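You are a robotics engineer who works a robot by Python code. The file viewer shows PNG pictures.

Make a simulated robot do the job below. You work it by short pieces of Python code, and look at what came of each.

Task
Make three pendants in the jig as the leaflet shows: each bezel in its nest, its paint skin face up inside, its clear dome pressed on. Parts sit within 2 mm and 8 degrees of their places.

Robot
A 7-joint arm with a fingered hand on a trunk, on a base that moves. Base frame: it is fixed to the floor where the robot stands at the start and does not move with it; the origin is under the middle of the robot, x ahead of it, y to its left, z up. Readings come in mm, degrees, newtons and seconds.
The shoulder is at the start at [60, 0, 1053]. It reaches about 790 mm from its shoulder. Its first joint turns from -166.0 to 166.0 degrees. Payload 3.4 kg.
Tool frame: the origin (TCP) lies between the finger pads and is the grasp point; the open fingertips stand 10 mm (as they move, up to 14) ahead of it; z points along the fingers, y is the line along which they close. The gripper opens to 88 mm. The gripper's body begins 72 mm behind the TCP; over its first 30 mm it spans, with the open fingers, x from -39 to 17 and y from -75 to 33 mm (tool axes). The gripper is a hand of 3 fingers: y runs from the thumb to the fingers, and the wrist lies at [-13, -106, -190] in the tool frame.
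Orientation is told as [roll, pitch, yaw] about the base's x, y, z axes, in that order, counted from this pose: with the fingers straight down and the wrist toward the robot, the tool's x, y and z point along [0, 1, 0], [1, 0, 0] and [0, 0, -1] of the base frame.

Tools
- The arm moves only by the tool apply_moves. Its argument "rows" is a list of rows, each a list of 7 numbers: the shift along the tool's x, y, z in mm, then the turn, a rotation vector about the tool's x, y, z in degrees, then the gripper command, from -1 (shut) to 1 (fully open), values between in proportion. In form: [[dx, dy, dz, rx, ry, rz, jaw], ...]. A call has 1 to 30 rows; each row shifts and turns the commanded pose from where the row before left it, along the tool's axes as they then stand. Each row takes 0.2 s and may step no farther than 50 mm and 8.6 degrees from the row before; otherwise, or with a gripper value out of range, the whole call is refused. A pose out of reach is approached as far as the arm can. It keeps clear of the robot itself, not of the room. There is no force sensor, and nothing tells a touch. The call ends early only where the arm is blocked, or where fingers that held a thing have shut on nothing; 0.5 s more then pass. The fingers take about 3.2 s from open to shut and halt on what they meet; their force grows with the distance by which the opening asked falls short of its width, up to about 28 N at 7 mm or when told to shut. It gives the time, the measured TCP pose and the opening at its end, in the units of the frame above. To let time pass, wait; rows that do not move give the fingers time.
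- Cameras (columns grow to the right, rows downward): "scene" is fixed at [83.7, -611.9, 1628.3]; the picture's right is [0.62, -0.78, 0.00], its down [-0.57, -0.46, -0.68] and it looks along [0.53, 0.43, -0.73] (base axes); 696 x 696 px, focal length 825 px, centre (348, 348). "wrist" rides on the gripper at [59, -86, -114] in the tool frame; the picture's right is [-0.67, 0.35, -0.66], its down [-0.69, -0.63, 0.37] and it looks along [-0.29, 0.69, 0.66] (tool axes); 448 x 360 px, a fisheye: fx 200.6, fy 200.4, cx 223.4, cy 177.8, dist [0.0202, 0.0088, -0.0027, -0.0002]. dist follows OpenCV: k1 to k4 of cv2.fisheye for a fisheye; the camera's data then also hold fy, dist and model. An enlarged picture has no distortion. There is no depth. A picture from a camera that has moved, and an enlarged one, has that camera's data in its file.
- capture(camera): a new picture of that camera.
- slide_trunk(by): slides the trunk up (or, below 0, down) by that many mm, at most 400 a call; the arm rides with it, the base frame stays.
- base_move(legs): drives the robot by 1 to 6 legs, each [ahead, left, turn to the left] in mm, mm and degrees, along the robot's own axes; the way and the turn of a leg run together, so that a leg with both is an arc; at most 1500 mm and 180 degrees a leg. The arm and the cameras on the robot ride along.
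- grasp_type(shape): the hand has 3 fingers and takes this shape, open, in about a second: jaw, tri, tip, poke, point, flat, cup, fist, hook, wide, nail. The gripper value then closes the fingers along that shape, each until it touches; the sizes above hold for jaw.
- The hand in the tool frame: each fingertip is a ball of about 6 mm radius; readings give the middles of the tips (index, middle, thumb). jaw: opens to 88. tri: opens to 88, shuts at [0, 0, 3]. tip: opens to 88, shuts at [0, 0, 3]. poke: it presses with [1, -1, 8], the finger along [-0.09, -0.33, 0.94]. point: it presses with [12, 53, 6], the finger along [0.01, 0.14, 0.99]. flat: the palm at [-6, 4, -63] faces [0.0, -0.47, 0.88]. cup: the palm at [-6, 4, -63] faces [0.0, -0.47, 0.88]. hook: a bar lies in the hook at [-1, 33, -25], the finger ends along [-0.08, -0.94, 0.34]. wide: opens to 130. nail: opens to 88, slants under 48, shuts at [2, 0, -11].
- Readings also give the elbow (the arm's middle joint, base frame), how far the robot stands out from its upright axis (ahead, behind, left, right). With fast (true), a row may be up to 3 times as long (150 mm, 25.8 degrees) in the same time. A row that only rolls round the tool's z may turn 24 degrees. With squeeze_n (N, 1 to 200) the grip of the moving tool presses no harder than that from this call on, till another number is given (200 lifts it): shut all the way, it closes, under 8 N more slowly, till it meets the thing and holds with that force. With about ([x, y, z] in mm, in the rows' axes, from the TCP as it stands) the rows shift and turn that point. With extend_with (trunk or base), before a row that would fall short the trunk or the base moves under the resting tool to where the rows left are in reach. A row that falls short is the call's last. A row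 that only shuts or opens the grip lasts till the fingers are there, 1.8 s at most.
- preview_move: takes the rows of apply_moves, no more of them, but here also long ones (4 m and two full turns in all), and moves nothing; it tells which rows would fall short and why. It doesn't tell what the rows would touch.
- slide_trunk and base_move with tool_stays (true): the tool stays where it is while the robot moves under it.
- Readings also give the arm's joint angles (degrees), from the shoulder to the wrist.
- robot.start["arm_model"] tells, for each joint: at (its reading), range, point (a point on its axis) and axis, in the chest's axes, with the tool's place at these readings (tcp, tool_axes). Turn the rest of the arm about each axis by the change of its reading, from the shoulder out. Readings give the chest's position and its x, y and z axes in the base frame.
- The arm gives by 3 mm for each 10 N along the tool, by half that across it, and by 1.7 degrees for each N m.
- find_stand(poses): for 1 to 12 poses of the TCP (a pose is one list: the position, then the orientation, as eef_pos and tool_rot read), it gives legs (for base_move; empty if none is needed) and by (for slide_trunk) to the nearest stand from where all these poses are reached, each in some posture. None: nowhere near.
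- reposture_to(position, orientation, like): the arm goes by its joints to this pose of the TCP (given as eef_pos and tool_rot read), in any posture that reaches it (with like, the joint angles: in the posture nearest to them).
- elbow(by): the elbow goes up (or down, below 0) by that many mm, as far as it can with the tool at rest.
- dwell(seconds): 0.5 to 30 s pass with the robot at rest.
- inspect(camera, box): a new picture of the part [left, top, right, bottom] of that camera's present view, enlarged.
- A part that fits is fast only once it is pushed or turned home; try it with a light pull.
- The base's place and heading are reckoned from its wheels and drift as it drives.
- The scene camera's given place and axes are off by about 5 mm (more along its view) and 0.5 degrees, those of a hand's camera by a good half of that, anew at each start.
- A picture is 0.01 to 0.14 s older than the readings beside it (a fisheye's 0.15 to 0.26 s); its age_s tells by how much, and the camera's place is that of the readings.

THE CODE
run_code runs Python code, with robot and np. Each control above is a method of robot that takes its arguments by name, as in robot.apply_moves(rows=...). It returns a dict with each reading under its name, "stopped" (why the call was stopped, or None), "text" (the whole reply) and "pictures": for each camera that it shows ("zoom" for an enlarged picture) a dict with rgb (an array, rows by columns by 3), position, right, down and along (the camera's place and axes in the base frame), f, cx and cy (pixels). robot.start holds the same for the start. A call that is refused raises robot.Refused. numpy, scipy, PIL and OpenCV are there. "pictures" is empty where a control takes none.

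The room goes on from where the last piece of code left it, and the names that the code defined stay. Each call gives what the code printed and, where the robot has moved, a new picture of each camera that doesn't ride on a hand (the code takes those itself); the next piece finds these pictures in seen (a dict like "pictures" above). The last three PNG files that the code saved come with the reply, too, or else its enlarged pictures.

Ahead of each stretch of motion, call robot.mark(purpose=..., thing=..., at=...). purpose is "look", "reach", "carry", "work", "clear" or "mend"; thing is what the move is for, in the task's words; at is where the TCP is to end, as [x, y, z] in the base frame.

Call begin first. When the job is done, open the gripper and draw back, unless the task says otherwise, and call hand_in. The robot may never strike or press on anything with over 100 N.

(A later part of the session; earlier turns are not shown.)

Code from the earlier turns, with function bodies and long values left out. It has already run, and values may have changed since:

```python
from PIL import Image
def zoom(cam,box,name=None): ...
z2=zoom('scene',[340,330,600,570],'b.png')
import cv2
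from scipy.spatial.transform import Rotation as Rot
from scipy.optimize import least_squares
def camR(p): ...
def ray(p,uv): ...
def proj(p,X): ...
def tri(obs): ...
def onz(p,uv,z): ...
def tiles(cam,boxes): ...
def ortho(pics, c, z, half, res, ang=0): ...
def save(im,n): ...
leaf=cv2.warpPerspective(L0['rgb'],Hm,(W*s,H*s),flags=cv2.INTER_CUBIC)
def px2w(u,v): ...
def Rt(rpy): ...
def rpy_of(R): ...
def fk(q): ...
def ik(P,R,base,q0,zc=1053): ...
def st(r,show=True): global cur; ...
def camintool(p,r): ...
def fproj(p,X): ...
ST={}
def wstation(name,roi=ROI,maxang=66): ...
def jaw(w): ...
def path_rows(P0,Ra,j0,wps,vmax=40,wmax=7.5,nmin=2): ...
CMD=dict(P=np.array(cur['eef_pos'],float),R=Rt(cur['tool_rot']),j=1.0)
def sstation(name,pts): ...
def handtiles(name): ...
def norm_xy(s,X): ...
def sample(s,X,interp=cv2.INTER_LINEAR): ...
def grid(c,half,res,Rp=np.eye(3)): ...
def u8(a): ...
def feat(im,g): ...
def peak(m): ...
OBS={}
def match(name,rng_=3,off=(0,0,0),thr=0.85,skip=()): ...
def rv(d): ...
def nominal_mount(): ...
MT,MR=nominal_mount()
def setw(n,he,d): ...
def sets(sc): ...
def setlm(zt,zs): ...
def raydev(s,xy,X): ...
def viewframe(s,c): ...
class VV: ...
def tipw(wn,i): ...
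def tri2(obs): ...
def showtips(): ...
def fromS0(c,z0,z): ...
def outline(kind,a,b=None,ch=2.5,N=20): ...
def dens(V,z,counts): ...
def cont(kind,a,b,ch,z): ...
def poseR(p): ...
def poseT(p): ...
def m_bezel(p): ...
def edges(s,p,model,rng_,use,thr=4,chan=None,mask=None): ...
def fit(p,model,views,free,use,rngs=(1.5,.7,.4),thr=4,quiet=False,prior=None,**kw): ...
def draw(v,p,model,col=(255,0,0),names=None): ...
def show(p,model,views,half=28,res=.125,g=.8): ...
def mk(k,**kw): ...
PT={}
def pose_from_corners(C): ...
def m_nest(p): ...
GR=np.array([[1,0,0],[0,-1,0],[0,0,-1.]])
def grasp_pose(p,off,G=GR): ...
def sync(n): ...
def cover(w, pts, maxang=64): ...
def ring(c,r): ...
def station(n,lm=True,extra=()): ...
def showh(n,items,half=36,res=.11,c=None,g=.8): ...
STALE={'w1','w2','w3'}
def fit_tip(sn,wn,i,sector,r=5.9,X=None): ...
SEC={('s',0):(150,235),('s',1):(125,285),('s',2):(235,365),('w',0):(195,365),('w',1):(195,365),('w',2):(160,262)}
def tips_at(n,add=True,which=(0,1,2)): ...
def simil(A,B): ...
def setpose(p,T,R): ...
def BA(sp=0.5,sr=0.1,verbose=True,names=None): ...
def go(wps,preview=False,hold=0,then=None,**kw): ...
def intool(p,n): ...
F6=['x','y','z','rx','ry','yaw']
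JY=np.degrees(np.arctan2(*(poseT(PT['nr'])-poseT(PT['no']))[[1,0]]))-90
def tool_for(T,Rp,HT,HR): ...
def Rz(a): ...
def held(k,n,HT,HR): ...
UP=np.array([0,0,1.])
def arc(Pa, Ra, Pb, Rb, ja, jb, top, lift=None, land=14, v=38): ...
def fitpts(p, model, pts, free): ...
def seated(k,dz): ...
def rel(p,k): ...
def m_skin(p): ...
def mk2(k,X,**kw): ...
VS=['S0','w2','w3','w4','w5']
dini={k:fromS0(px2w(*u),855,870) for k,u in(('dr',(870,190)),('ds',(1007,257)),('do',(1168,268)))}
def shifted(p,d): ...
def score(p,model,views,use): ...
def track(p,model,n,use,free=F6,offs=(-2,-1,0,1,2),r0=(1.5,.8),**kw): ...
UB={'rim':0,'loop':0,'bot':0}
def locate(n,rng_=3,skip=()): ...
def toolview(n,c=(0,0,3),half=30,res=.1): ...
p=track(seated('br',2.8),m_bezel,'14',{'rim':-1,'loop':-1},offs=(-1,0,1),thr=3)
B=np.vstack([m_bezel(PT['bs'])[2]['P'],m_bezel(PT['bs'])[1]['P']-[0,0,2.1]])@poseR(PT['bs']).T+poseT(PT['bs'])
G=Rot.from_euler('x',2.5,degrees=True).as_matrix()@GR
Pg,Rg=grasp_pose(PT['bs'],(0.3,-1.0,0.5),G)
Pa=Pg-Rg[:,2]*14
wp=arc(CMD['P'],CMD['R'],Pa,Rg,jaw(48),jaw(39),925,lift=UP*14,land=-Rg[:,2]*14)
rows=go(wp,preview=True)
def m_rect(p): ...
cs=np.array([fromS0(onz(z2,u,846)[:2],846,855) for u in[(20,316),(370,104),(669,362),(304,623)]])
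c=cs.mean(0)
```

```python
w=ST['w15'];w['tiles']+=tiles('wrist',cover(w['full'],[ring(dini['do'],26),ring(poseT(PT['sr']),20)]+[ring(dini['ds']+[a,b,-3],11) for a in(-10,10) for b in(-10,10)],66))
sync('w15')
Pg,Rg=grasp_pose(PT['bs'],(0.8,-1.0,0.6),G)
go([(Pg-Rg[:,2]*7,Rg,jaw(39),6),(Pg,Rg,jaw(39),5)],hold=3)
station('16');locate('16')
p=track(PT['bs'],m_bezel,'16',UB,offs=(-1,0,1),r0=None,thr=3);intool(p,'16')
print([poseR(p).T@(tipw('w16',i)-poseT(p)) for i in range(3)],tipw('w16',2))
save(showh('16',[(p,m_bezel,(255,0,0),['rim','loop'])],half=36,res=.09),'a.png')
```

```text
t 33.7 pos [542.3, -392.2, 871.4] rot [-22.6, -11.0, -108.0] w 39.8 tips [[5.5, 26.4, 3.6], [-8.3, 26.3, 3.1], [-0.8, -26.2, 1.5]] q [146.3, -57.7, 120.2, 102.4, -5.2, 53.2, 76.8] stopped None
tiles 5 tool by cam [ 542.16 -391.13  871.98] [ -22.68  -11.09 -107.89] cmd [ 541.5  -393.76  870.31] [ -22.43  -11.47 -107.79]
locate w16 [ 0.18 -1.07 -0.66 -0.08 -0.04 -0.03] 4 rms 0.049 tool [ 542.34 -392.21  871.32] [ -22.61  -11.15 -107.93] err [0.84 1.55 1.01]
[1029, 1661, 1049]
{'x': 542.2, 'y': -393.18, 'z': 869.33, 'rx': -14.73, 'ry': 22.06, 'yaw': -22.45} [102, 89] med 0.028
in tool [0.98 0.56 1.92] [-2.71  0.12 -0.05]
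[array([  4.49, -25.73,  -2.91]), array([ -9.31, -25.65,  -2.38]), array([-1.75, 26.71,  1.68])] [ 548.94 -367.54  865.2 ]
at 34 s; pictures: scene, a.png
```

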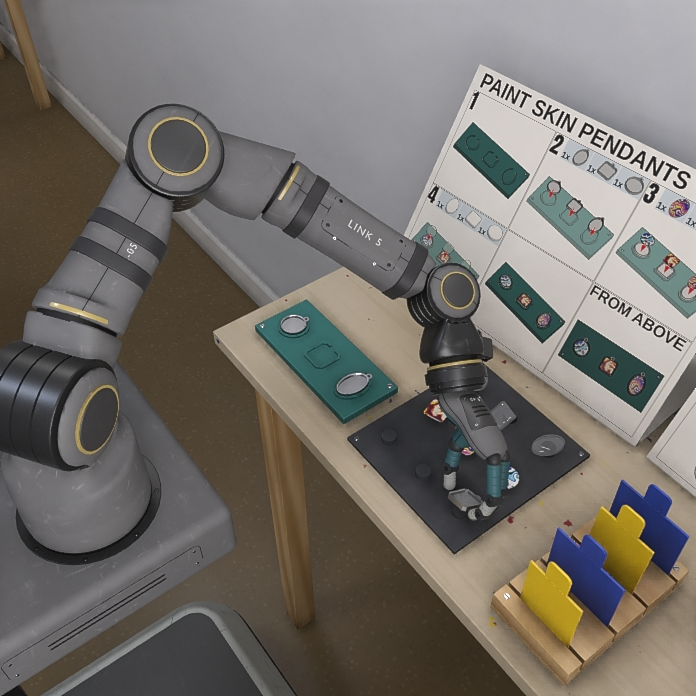

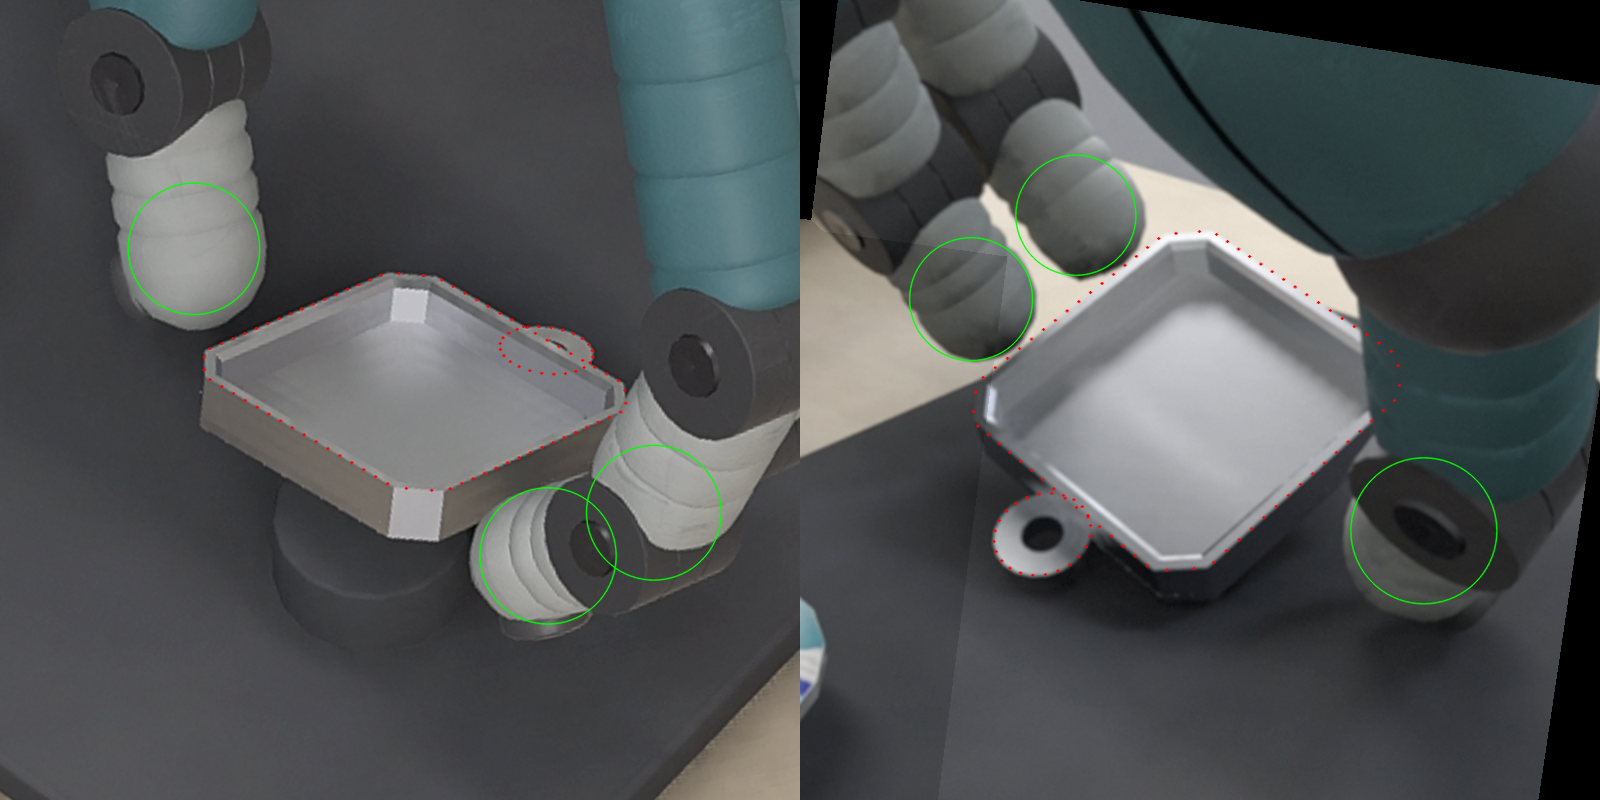

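```python
a,b=[toolview(n,(0,-25,3),16,.05) for n in('15','16')]
g=lambda x:u8(255*(x/255.)**.55)
save(np.hstack([g(a),g(b),g(np.stack([a.mean(-1),b.mean(-1),b.mean(-1)],-1))]),'a.png')
SEC['s',2]=(225,380);SEC['w',2]=(165,275)
def tips_at(n,add=False,which=(0,1,2)):
    ims=[];out={}
    for i in which:
        o=[fit_tip(k+n,'w'+n,i,SEC[k,i],r=6.4 if i==2 else 5.9) for k in'sw'];ims.append(np.vstack([a[1] for a in o]))
        X,e=tri2([(ST[k+n],a[0]) for k,a in zip('sw',o)]);w=ST['w'+n];out[i]=X
        print(n,'tip',i,X,'tool',w['Rt'].T@(X-w['Pt']),'read',w['read']['fingertips'][i],e)
    return out,np.hstack(ims)
o1,i1=tips_at('15',which=(1,2));o2,i2=tips_at('16',which=(1,2));save(np.hstack([i1,i2]),'b.png')
print({i:poseR(p).T@(X-poseT(p)) for i,X in o2.items()})
```

```text
15 tip 1 [ 531.45 -417.02  888.04] tool [-8.87 25.41  3.25] read [-8.3, 26.3, 3.1] [0.07 0.07]
15 tip 2 [ 554.96 -371.52  875.08] tool [ -0.05 -26.67   2.64] read [0.0, -25.0, 1.8] [0.03 0.03]
16 tip 1 [ 525.56 -413.05  876.56] tool [-8.93 25.54  3.39] read [-8.3, 26.3, 3.1] [0.07 0.07]
16 tip 2 [ 548.66 -367.77  864.06] tool [ -0.52 -26.12   2.66] read [-0.8, -26.2, 1.5] [0.01 0.01]
{1: array([ -9.94, -24.87,  -2.63]), 2: array([-1.47, 26.69,  0.52])}
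at 34 s; pictures: a.png, b.png
```

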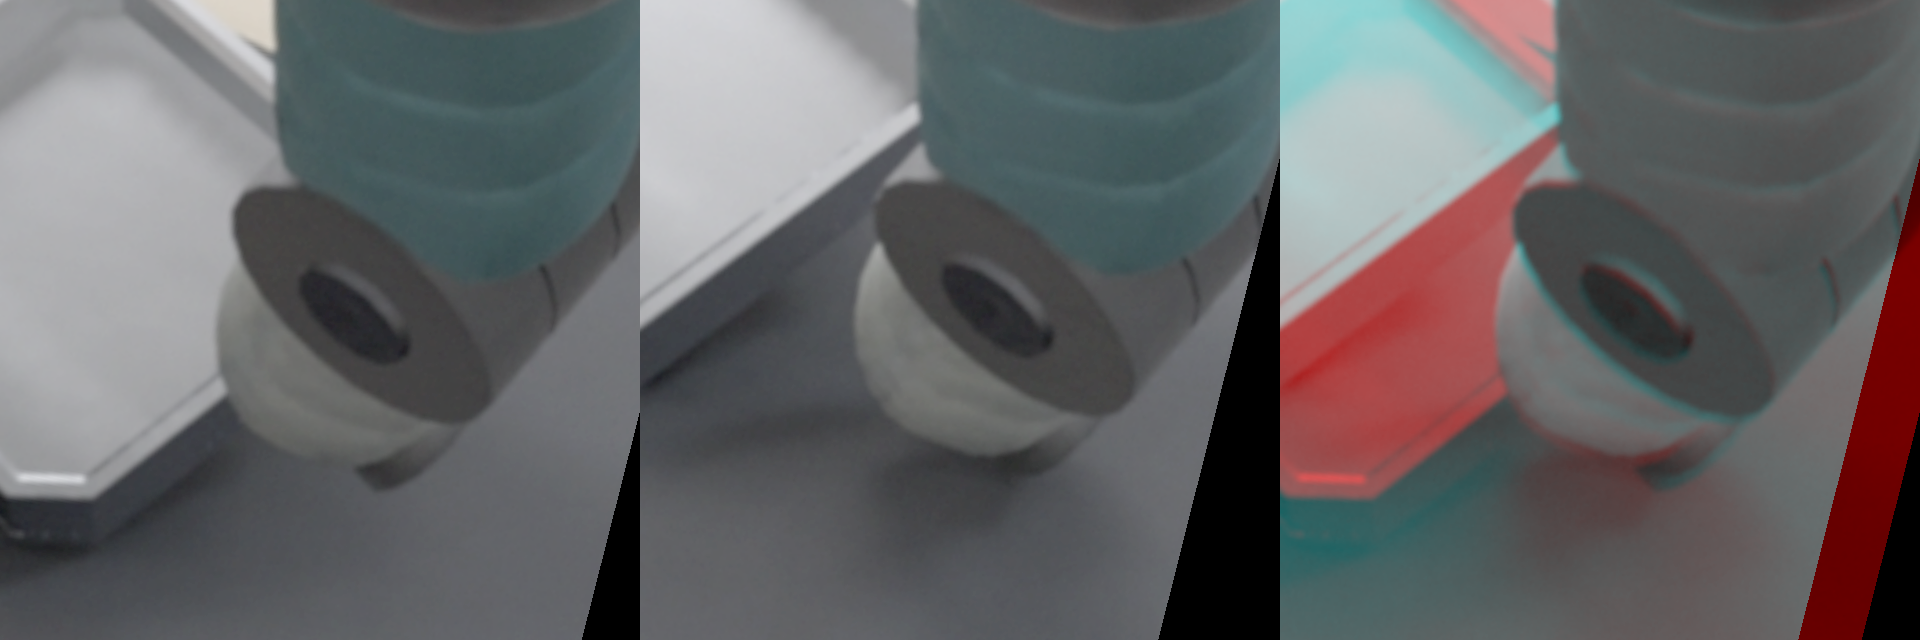

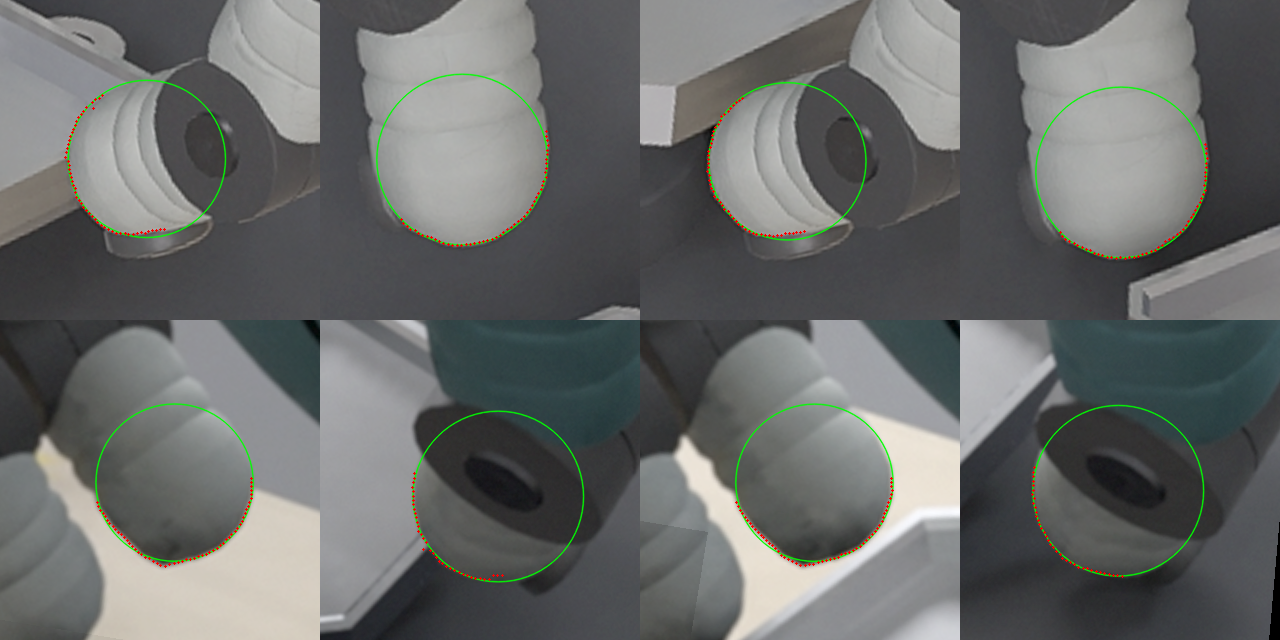

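```python
d=CMD['R'][:,1]*1.2;d[2]=-0.1
go([(CMD['P']+d,CMD['R'],jaw(39))],then=-1,hold=3,squeeze_n=2,nmin=1)
station('17');locate('17')
p=track(PT['bs'],m_bezel,'17',UB,offs=(-2,-1,0,1,2),thr=3);HT,HR=intool(p,'17')
print([poseR(p).T@(tipw('w17',i)-poseT(p)) for i in range(3)],tipw('w17',2))
save(showh('17',[(p,m_bezel,(255,0,0),['rim','loop'])],half=36,res=.09),'a.png')
```

```text
t 35.6 pos [541.5, -391.7, 870.7] rot [-22.7, -11.0, -107.9] w 27.6 tips [[4.6, 17.5, 2.3], [-9.2, 17.4, 2.9], [-1.7, -21.9, 2.5]] q [146.5, -57.9, 120.3, 102.4, -5.1, 53.0, 76.7] stopped None
tiles 5 tool by cam [ 542.83 -392.72  870.74] [ -22.71  -11.09 -107.89] cmd [ 541.14 -394.88  870.21] [ -22.43  -11.47 -107.79]
locate w17 [-0.86  0.08 -0.64 -0.01 -0.02  0.02] 4 rms 0.046 tool [ 541.97 -392.64  870.09] [ -22.69  -11.1  -107.87] err [ 0.83  2.24 -0.12]
[983, 865, 1003, 791, 759]
{'x': 542.13, 'y': -393.51, 'z': 870.31, 'rx': -13.63, 'ry': 22.96, 'yaw': -24.28} [61, 49] med 0.109
in tool [ 0.37  0.81 -0.23] [-0.93 -1.07  1.46]
[array([  4.71, -16.54,  -2.71]), array([ -9.08, -16.78,  -3.57]), array([-2.6 , 22.69, -2.4 ])] [ 546.06 -371.71  864.26]
at 36 s; pictures: scene, a.png
```

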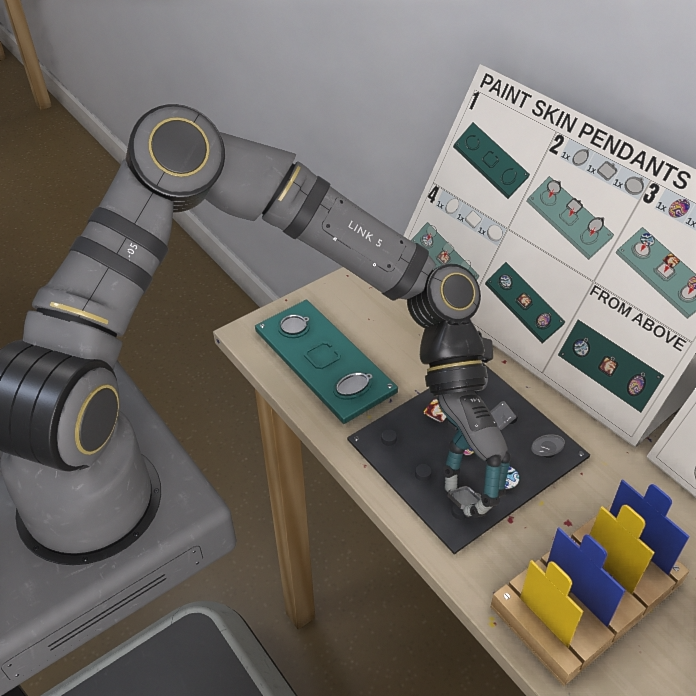

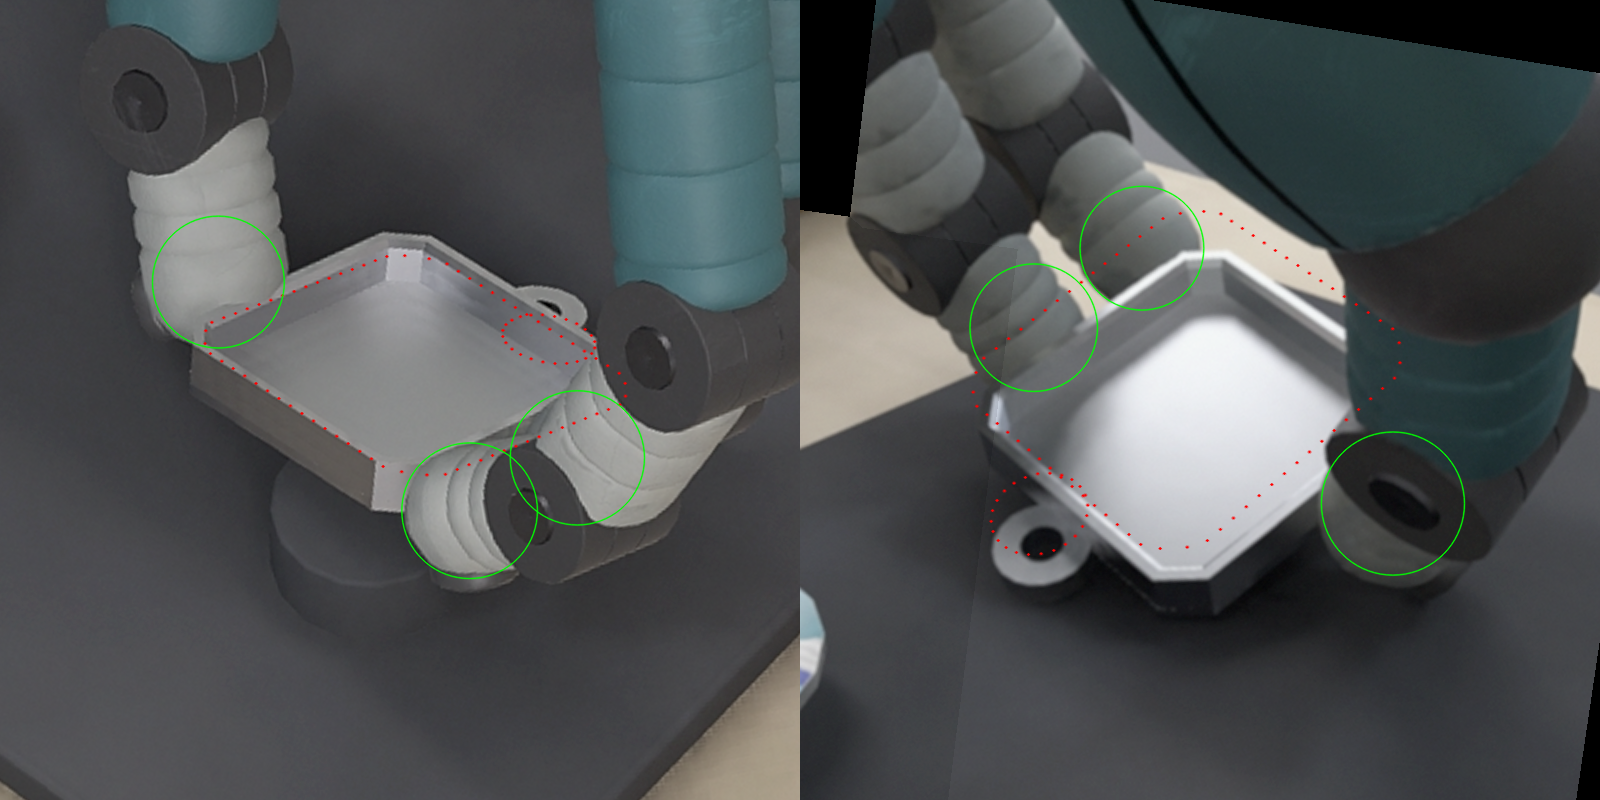

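```python
w=ST['w17'];va,vb=[VV(ST[k+'17'],w['Pt']+w['Rt']@[0,0,4],36,.09) for k in'sw']
pts=[(va,0,u) for u in[(384,233),(430,236),(300,269),(510,286),(196,343),(280,400),(372,459)]]+[(vb,0,u) for u in[(383,252),(426,252),(500,299),(188,425),(353,581),(410,580),(480,514),(320,298)]]+[(vb,1,u) for u in[(192,550),(240,587)]]
p=fitpts(shifted(PT['bs'],w['Rt']@[0,-3,0]),m_bezel,pts,F6)
p=track(p,m_bezel,'17',UB,offs=(0,),r0=None,thr=3);HT,HR=intool(p,'17')
print([poseR(p).T@(tipw('w17',i)-poseT(p)) for i in range(3)],tipw('w17',2))
save(showh('17',[(p,m_bezel,(255,0,0),['rim','loop'])],half=36,res=.09),'a.png')
```

```text
{'x': 544.4, 'y': -391.21, 'z': 868.27, 'rx': -13.05, 'ry': 19.58, 'yaw': -24.93} 0.64
[1325]
{'x': 544.44, 'y': -391.29, 'z': 868.42, 'rx': -13.65, 'ry': 19.09, 'yaw': -23.39} [88, 82] med 0.058
in tool [ 2.27 -2.33  0.41] [-1.33  2.88  1.53]
[array([  2.74, -19.71,  -2.48]), array([-11.07, -19.97,  -2.39]), array([-4.59, 19.5 , -1.43])] [ 546.06 -371.71  864.26]
at 36 s; pictures: a.png
```

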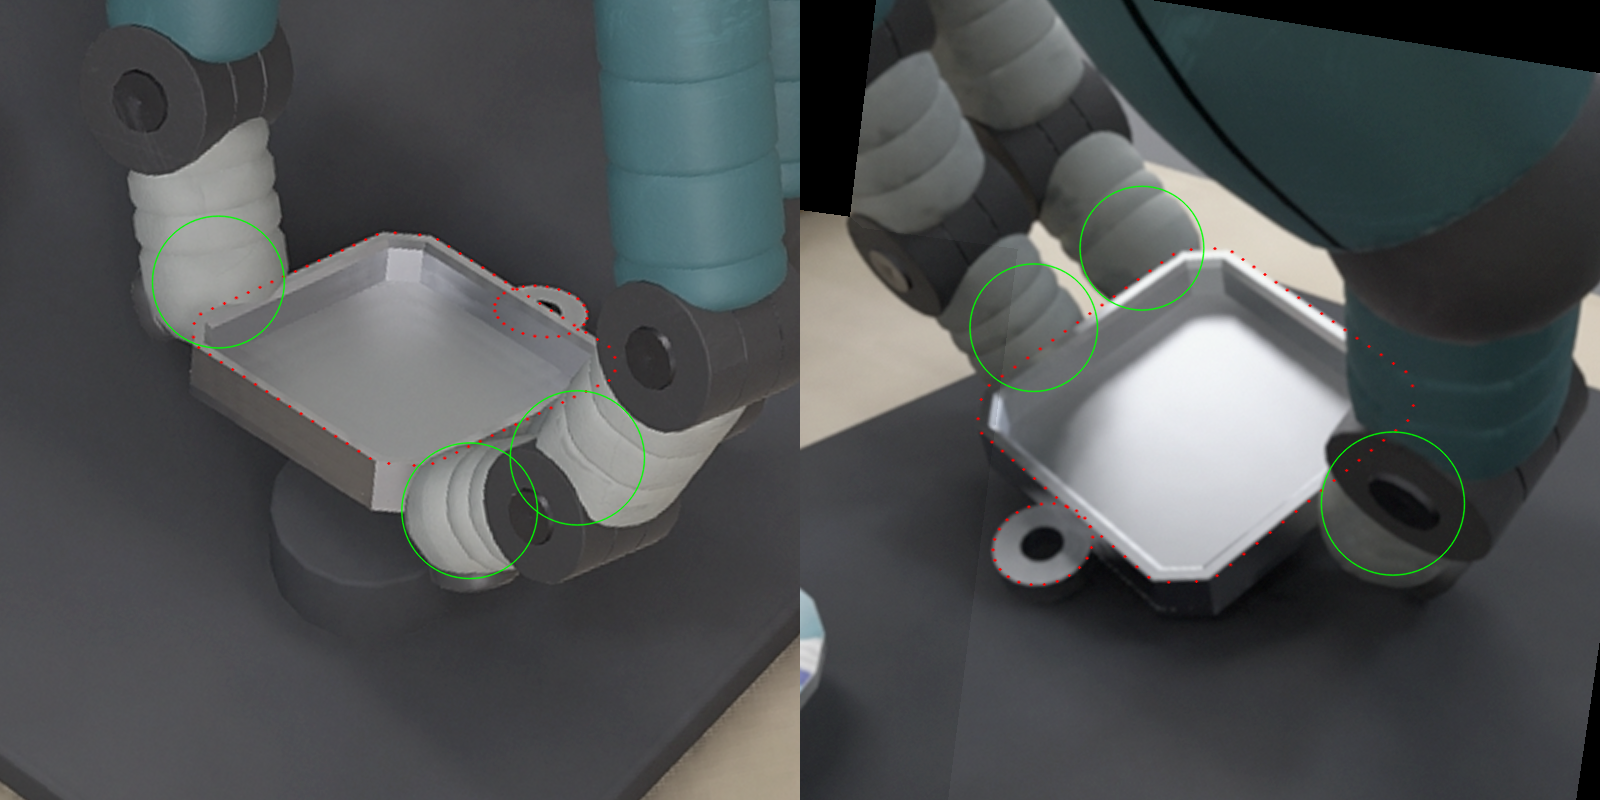

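```python
Pn,Rn=tool_for(poseT(PT['ns'])+UP*19,Rz(JY),HT,HR)
robot.mark(purpose='carry',thing='square bezel',at=list(map(float,Pn-UP*10)))
go(arc(CMD['P'],CMD['R'],Pn+[0,-2.5,0],Rn,-1,-1,905,lift=UP*15,land=8),hold=4)
station('18',extra=[poseT(PT['ns'])]);locate('18')
p=track(held('bs','18',HT,HR),m_bezel,'18',UB,thr=3,r0=(2,1));intool(p,'18');rel(p,'bs')
save(showh('18',[(p,m_bezel,(255,0,0)),(PT['ns'],m_nest,(255,255,0),['top'])],half=36,res=.09),'a.png')
```

```text
t 38.8 pos [604.9, -128.7, 884.2] rot [-2.9, 1.4, -102.5] w 26.1 tips [[4.6, 17.5, 2.3], [-9.2, 17.4, 2.9], [-1.2, -22.2, 2.8]] q [99.6, -40.4, 114.7, 117.7, 3.3, 56.4, 102.4] stopped None
tiles 10 tool by cam [ 606.59 -129.46  884.13] [  -2.8     1.54 -102.57] cmd [ 607.65 -132.46  883.95] [  -2.86    1.36 -102.56]
locate w18 [-0.88  0.25 -0.42 -0.12  0.05 -0.  ] 13 rms 0.035 tool [ 605.7  -129.22  883.71] [  -2.82    1.41 -102.57] err [-1.94  3.25 -0.24]
[905, 999, 1247, 1042, 1024]
{'x': 608.7, 'y': -127.42, 'z': 882.82, 'rx': -1.5, 'ry': 0.79, 'yaw': -14.62} [72, 88] med 0.042
in tool [ 2.58 -2.38  0.82] [-2.85  2.03  2.12]
rel nest [-1.79  0.33 18.33] rx,ry,dyaw -1.5 0.79 -0.57
at 39 s; pictures: scene, a.png
```

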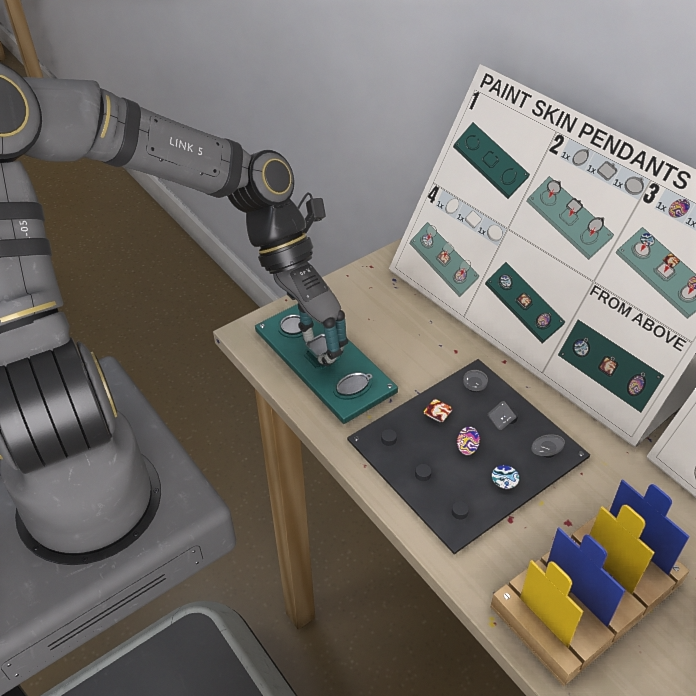

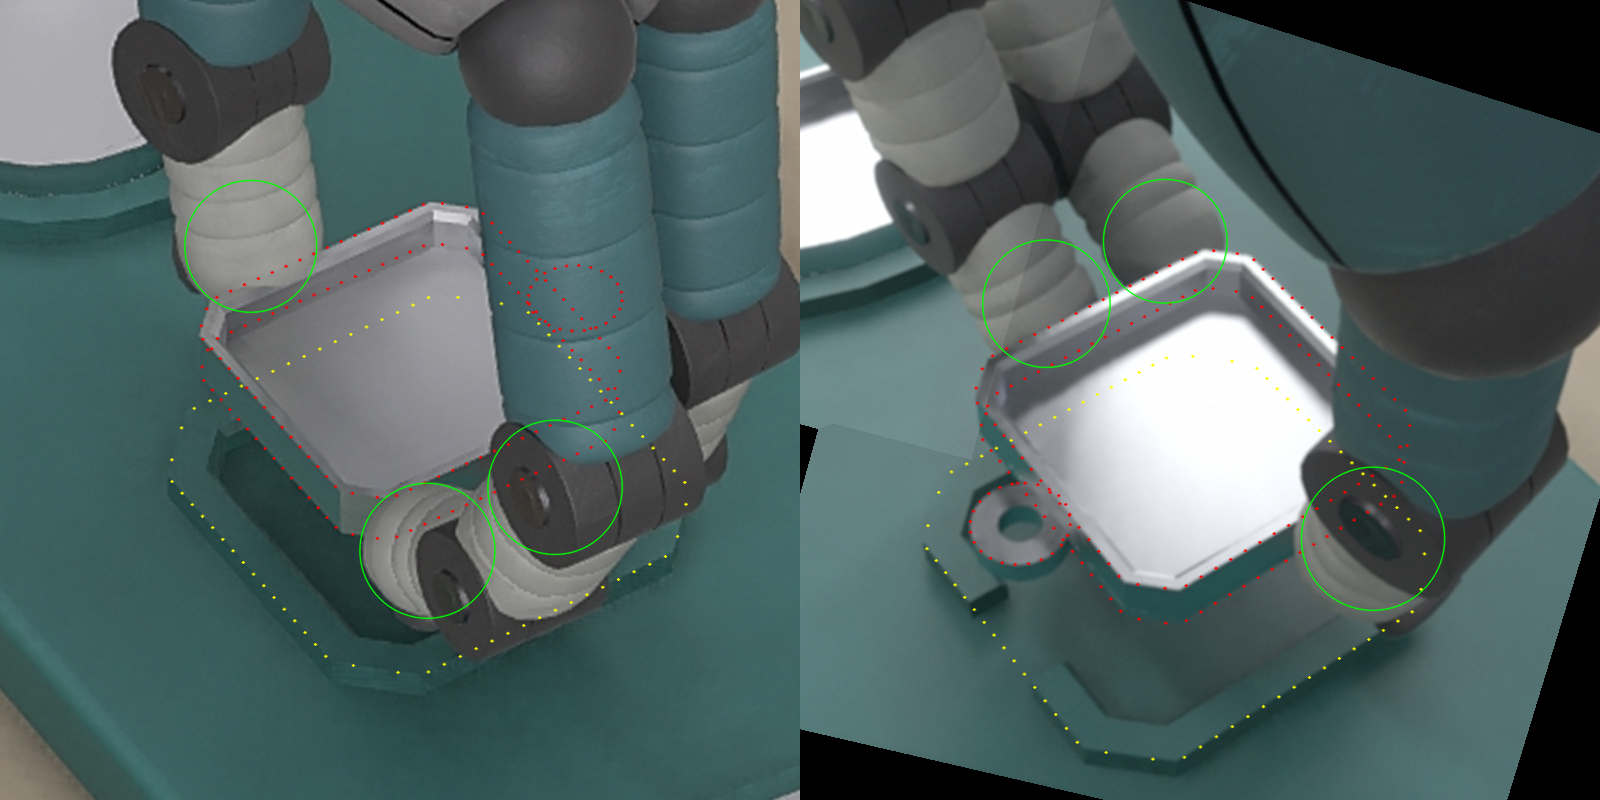

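```python
HT,HR=intool(p,'18');sync('w18')
Rn=Rz(0.5)@CMD['R'];Pn=poseT(PT['ns'])+UP*9.9-Rn@HT
go([(Pn+UP*3,Rn,-1,6),(Pn,Rn,-1,4)],hold=3)
station('19',extra=[poseT(PT['ns'])]);locate('19')
p=track(held('bs','19',HT,HR),m_bezel,'19',UB,thr=3,r0=None,offs=(-1,0,1));intool(p,'19');rel(p,'bs')
save(showh('19',[(p,m_bezel,(255,0,0)),(PT['ns'],m_nest,(255,255,0),['top'])],half=36,res=.09),'a.png')
```

```text
in tool [ 2.58 -2.38  0.82] [-2.85  2.03  2.12]
t 40.1 pos [609.3, -131.8, 875.3] rot [-2.9, 1.3, -102.1] w 26.1 tips [[4.6, 17.5, 2.3], [-9.2, 17.4, 2.9], [-1.2, -22.2, 2.8]] q [101.1, -41.8, 116.0, 117.3, 4.2, 55.1, 101.9] stopped None
tiles 9 tool by cam [ 609.78 -132.61  876.75] [  -2.82    1.42 -102.06] cmd [ 607.37 -130.    875.28] [  -2.82    1.41 -102.07]
locate w19 [-0.73  1.99 -1.13 -0.05 -0.   -0.01] 12 rms 0.057 tool [ 609.05 -130.62  875.61] [  -2.81    1.37 -102.07] err [ 1.67 -0.63  0.34]
[1033, 1296, 1064]
{'x': 611.96, 'y': -128.77, 'z': 874.67, 'rx': -1.74, 'ry': 0.51, 'yaw': -14.11} [68, 86] med 0.027
in tool [ 2.51 -2.4   0.88] [-3.05  2.29  2.12]
rel nest [ 1.71 -0.18 10.18] rx,ry,dyaw -1.74 0.51 -0.06
at 40 s; pictures: scene, a.png
```

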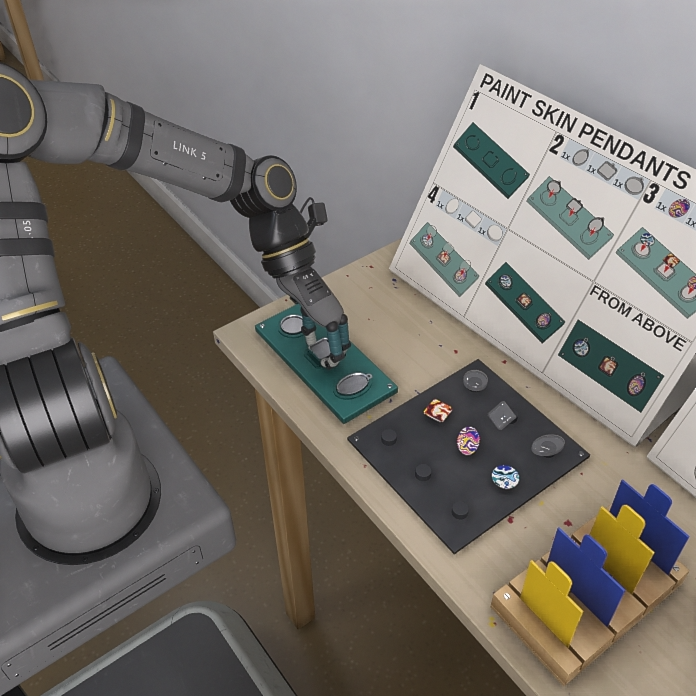

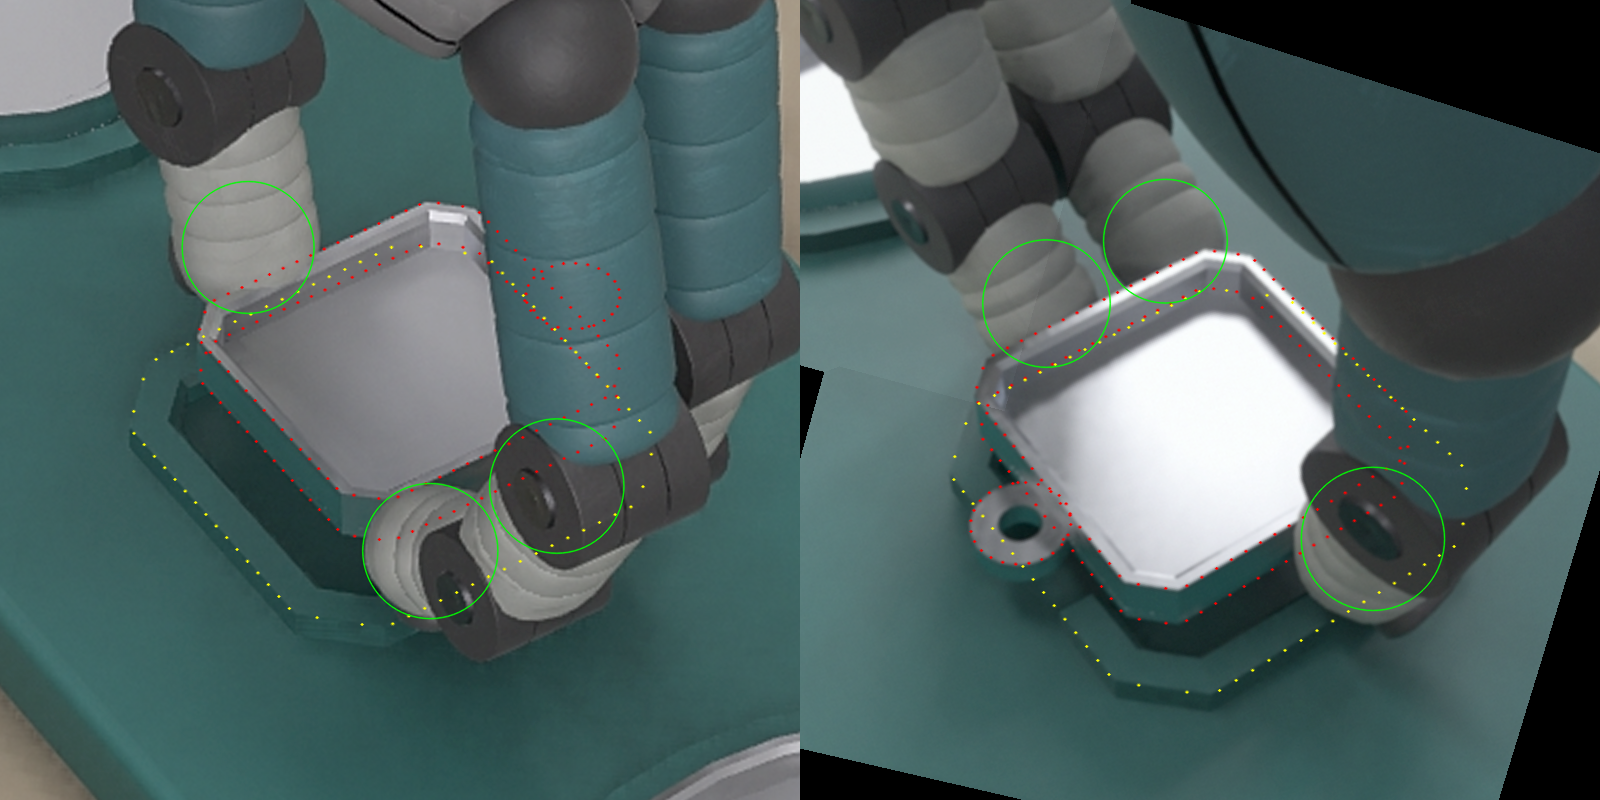

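```python
go([(CMD['P']+Rz(JY)@[-1.7,0.2,-0.4],CMD['R'],-1)],hold=3,nmin=1)
station('20',extra=[poseT(PT['ns'])]);locate('20')
p=track(held('bs','20',HT,HR),m_bezel,'20',UB,thr=3,r0=None,offs=(-1,0,1));intool(p,'20');rel(p,'bs')
```

```text
t 41.2 pos [607.7, -131.7, 873.6] rot [-2.9, 1.2, -102.1] w 26.1 tips [[4.6, 17.5, 2.3], [-9.2, 17.4, 2.9], [-1.2, -22.2, 2.8]] q [100.7, -41.8, 116.0, 117.7, 4.2, 54.9, 102.1] stopped None
tiles 9 tool by cam [ 607.26 -130.37  875.2 ] [  -2.82    1.38 -102.07] cmd [ 605.77 -129.39  874.88] [  -2.82    1.41 -102.07]
locate w20 [-0.04  0.82 -0.86 -0.04 -0.03  0.01] 12 rms 0.048 tool [ 607.21 -129.55  874.34] [  -2.78    1.34 -102.06] err [ 1.44 -0.16 -0.54]
[1055, 1332, 1065]
{'x': 610.16, 'y': -127.69, 'z': 873.44, 'rx': -1.8, 'ry': 0.99, 'yaw': -14.21} [68, 86] med 0.029
in tool [ 2.53 -2.41  0.83] [-3.07  1.79  2.21]
rel nest [-0.31  0.42  8.95] rx,ry,dyaw -1.8 0.99 -0.15
at 41 s; pictures: scene, 378_zoom.png, 379_zoom.png, 380_zoom.png
```

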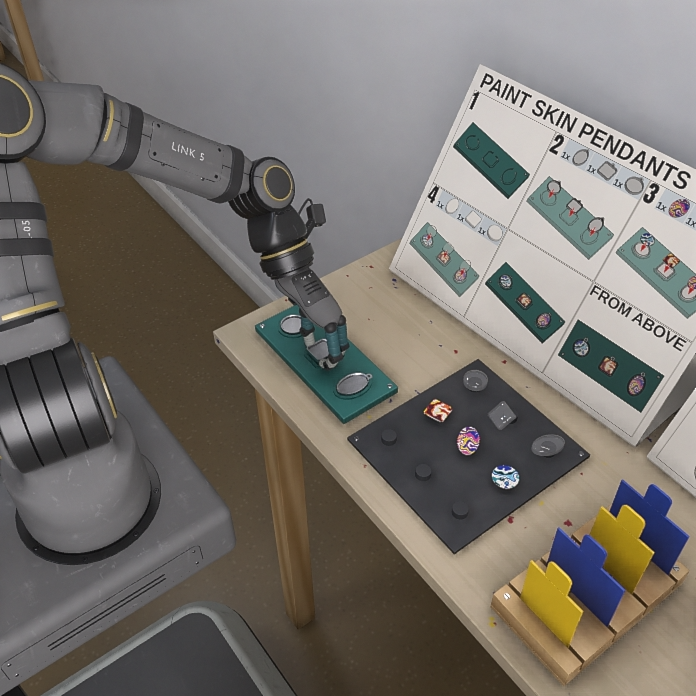

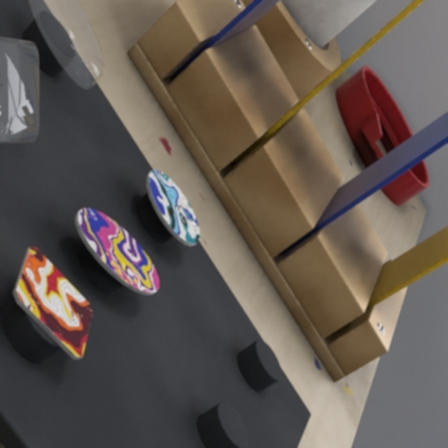

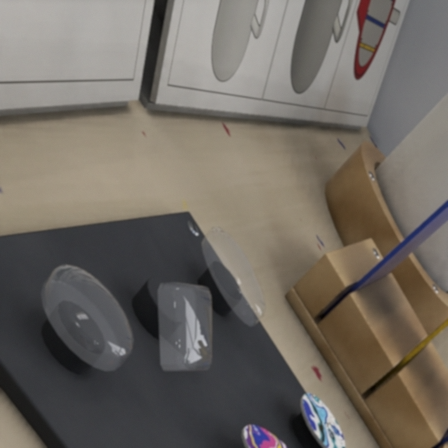

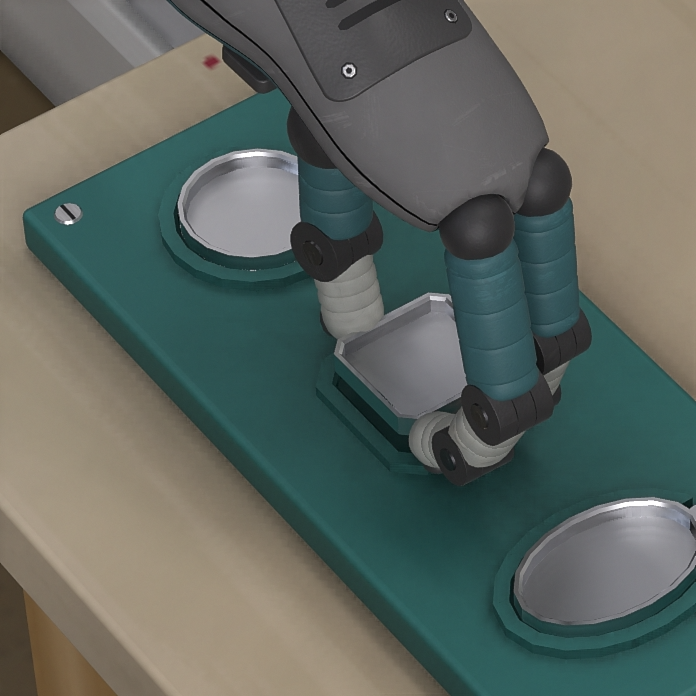

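```python
robot.mark(purpose='clear',thing='square bezel',at=list(map(float,CMD['P'])))
go([],then=jaw(42),hold=3)
station('21',extra=[poseT(PT['ns'])]);locate('21')
p=track(seated('bs',2.85),m_bezel,'21',{'rim':-1,'loop':-1},offs=(-1,0,1),thr=3);rel(p,'bs')
save(showh('21',[(p,m_bezel,(255,0,0),['rim','loop']),(PT['ns'],m_nest,(255,255,0),['top'])],half=36,res=.09),'a.png')
```

```text
t 43.0 pos [607.7, -131.6, 873.5] rot [-2.9, 1.3, -102.1] w 42.5 tips [[4.9, 27.8, 2.9], [-8.4, 27.7, 3.2], [-0.5, -28.2, 1.4]] q [100.7, -41.8, 116.1, 117.7, 4.3, 54.9, 102.1] stopped None
tiles 9 tool by cam [ 607.26 -130.22  875.06] [  -2.82    1.4  -102.08] cmd [ 605.77 -129.39  874.88] [  -2.82    1.41 -102.07]
locate w21 [-0.05  0.76 -0.86 -0.05 -0.03  0.02] 12 rms 0.054 tool [ 607.2  -129.46  874.21] [  -2.78    1.36 -102.06] err [ 1.43 -0.07 -0.67]
[906, 1256, 955]
{'x': 610.27, 'y': -128.27, 'z': 867.41, 'rx': -0.08, 'ry': 0.13, 'yaw': -13.28} [52, 72] med 0.013
rel nest [-0.05 -0.11  2.93] rx,ry,dyaw -0.08 0.13 0.77
at 43 s; pictures: scene, a.png
```

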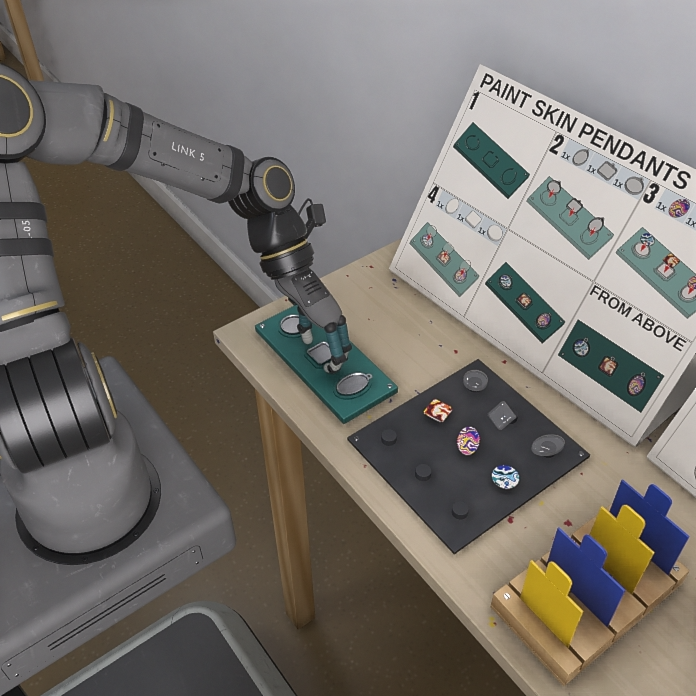

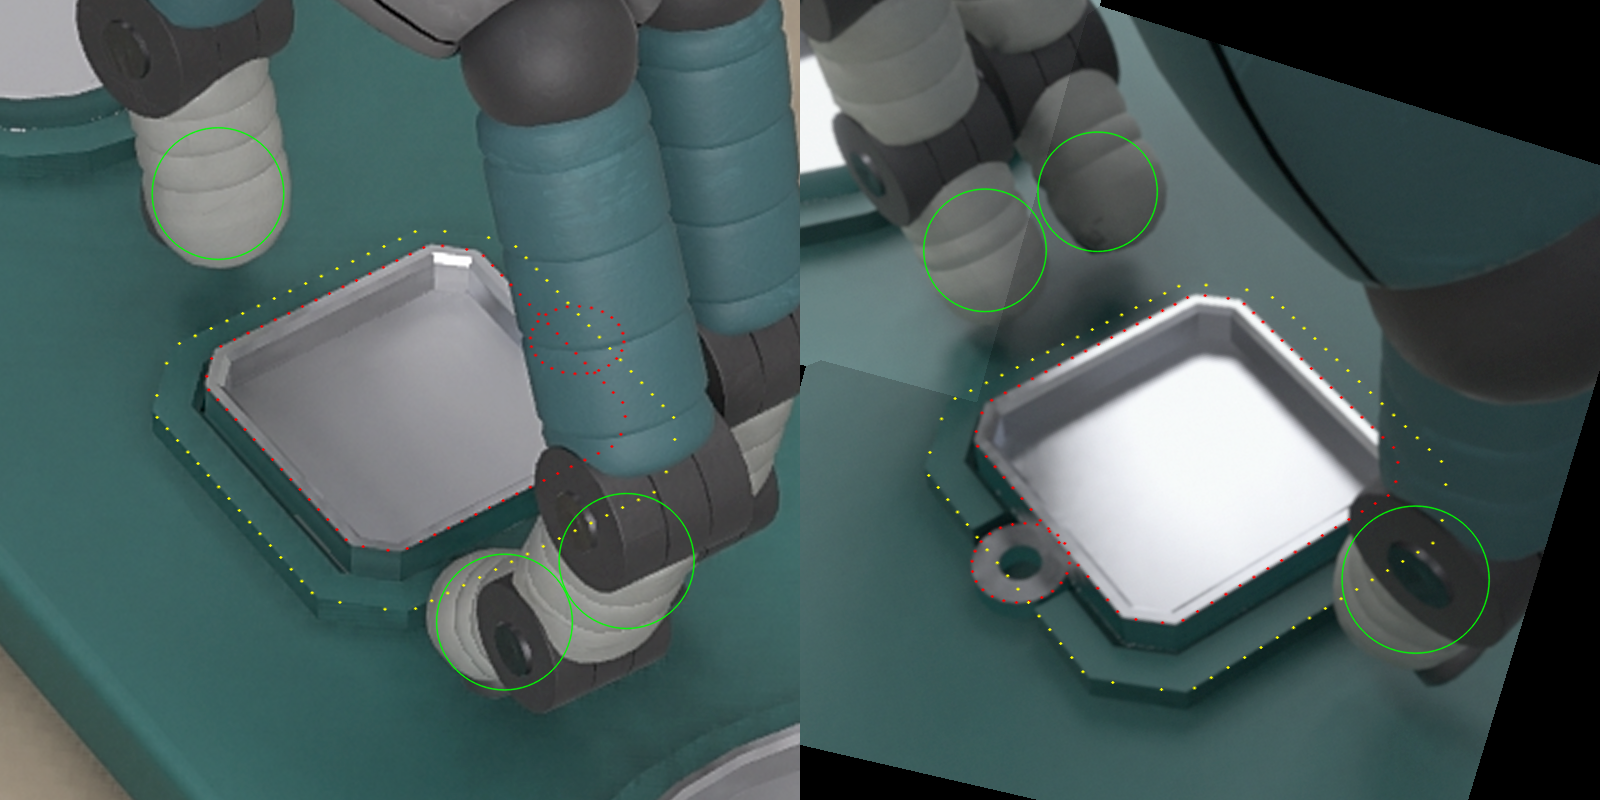

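```python
PT['bs']=dict(p,rx=0,ry=0)
PT['sr']=fit(dict(PT['sr'],h=1.15),m_skin,['S0','w2','w3','w15'],['x','y','z','a','yaw'],['top','bot'],(.6,.4))
PT['so']=fit(dict(PT['so'],h=1.15,z=PT['sr']['z']),m_skin,['S0','w2','w3','w4'],['x','y','a','b','yaw'],['top','bot'],(.4,.3))
PT['ss']=fit(dict(PT['ss'],h=1.15,rx=0,ry=0),m_skin,VS,['x','y','z','a','yaw'],['top','bot'],(.6,.4))
TEX={};TR=.15
for k,c in(('sr',(236,302)),('ss',(676,303)),('so',(1117,305))):
    q=PT[k];TEX[k]=sample(ST['S0'],grid(poseT(q),24,TR,poseR(q)))
    best=[]
    for sc in(.97,1,1.03):
      for a in np.arange(-180,180,1.):
        M=cv2.getRotationMatrix2D((159.5,159.5),a,TR*7*sc);T=cv2.warpAffine(TEX[k],M,(320,320))[100:220,100:220]
        best.append((cv2.matchTemplate(leaf[c[1]-72:c[1]+72,c[0]-72:c[0]+72].astype(np.float32),T,cv2.TM_CCOEFF_NORMED).max(),a,sc))
    print(k,'turn to leaflet',max(best))
def skinfit(k,p,views,rngs=(3,1.2,.8),free=F6,hp=3.0,thr=.8):
    p=dict(p);V=outline(p['k'],p['a'],p.get('b',p['a']) if p['k']=='o' else p['a'],p.get('ch',2)).astype(np.float32)
    cen=[(x,y) for x in np.arange(-18,18.1,3) for y in np.arange(-18,18.1,3) if cv2.pointPolygonTest(V,(float(x),float(y)),True)>hp*1.05]
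    Tt=cv2.GaussianBlur(TEX[k],(0,0),1.2);h=int(hp/TR)
    for rg in rngs:
        R,T=poseR(p),poseT(p);ob=[];cnt=[];g=int(rg/TR)
        for v in views:
            s=ST[v];I=cv2.GaussianBlur(sample(s,grid(T,30,TR,R)),(0,0),1.0);n0=len(ob)
            for x,y in cen:
                i=int(round(160-x/TR));j=int(round(160-y/TR));t=Tt[i-h:i+h,j-h:j+h]
                if t.std((0,1)).mean()<12: continue
                pk=peak(cv2.matchTemplate(I[i+40-h-g:i+40+h+g,j+40-h-g:j+40+h+g],t,cv2.TM_CCOEFF_NORMED))
                if pk is None or pk[2]<thr: continue
                d=T+R@[x-pk[1]*TR,y-pk[0]*TR,0]-s['P'];ob.append(([x,y,0],s['P'],d/np.linalg.norm(d)))
            cnt.append(len(ob)-n0)
        if len(ob)<4: print('skinfit: too few',cnt);return p
        L,O,D=[np.array([o[i] for o in ob]) for i in range(3)];x0=np.array([p.get(a,0) for a in free],float)
        def f(x):
            q=dict(p);q.update(zip(free,x));return np.r_[np.cross(L@poseR(q).T+poseT(q)-O,D).ravel(),(x-x0)*.005]
        so=least_squares(f,x0,loss='cauchy',f_scale=max(rg/8,.08));p.update(zip(free,map(float,so.x)))
    print({a:round(p[a],2) for a in free},cnt,'med',np.median(np.linalg.norm(so.fun[:3*len(ob)].reshape(-1,3),axis=1)).round(3));return p
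for k in TEX: skinfit(k,shifted(PT[k],[1,1,1]),['S0','w3'])
skinfit('sr',PT['sr'],['S0','w15']);skinfit('so',PT['so'],['S0','w15']);skinfit('ss',PT['ss'],['S0','w8'])
save(u8(np.hstack([TEX[k] for k in TEX])),'a.png')
```

```text
{'x': 595.12, 'y': -411.27, 'z': 865.99, 'a': 15.22, 'yaw': -14.5} [70, 62, 76, 74] med 0.033
{'x': 611.59, 'y': -350.85, 'a': 20.23, 'b': 12.7, 'yaw': 25.99} [72, 59, 68, 71] med 0.039
{'x': 626.29, 'y': -297.73, 'z': 866.03, 'a': 13.19, 'yaw': 3.93} [67, 67, 64, 56, 53] med 0.037
sr turn to leaflet (np.float32(0.978369), np.float64(-1.0), 0.97)
ss turn to leaflet (np.float32(0.98758245), np.float64(-1.0), 0.97)
so turn to leaflet (np.float32(0.9793759), np.float64(0.0), 0.97)
{'x': 595.07, 'y': -411.28, 'z': 866.05, 'rx': 0.05, 'ry': 0.11, 'yaw': -14.51} [49, 49] med 0.018
{'x': 626.28, 'y': -297.72, 'z': 866.03, 'rx': -0.06, 'ry': -0.07, 'yaw': 3.89} [49, 49] med 0.013
{'x': 611.55, 'y': -350.87, 'z': 866.04, 'rx': -0.0, 'ry': -0.0, 'yaw': 25.99} [57, 57] med 0.009
{'x': 595.08, 'y': -411.3, 'z': 866.07, 'rx': 0.02, 'ry': -0.07, 'yaw': -14.52} [49, 48] med 0.015
{'x': 611.54, 'y': -350.88, 'z': 866.06, 'rx': 0.04, 'ry': -0.0, 'yaw': 25.99} [57, 57] med 0.007
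{'x': 626.26, 'y': -297.72, 'z': 866.07, 'rx': 0.07, 'ry': 0.12, 'yaw': 3.94} [49, 49] med 0.023
at 43 s; pictures: a.png
```

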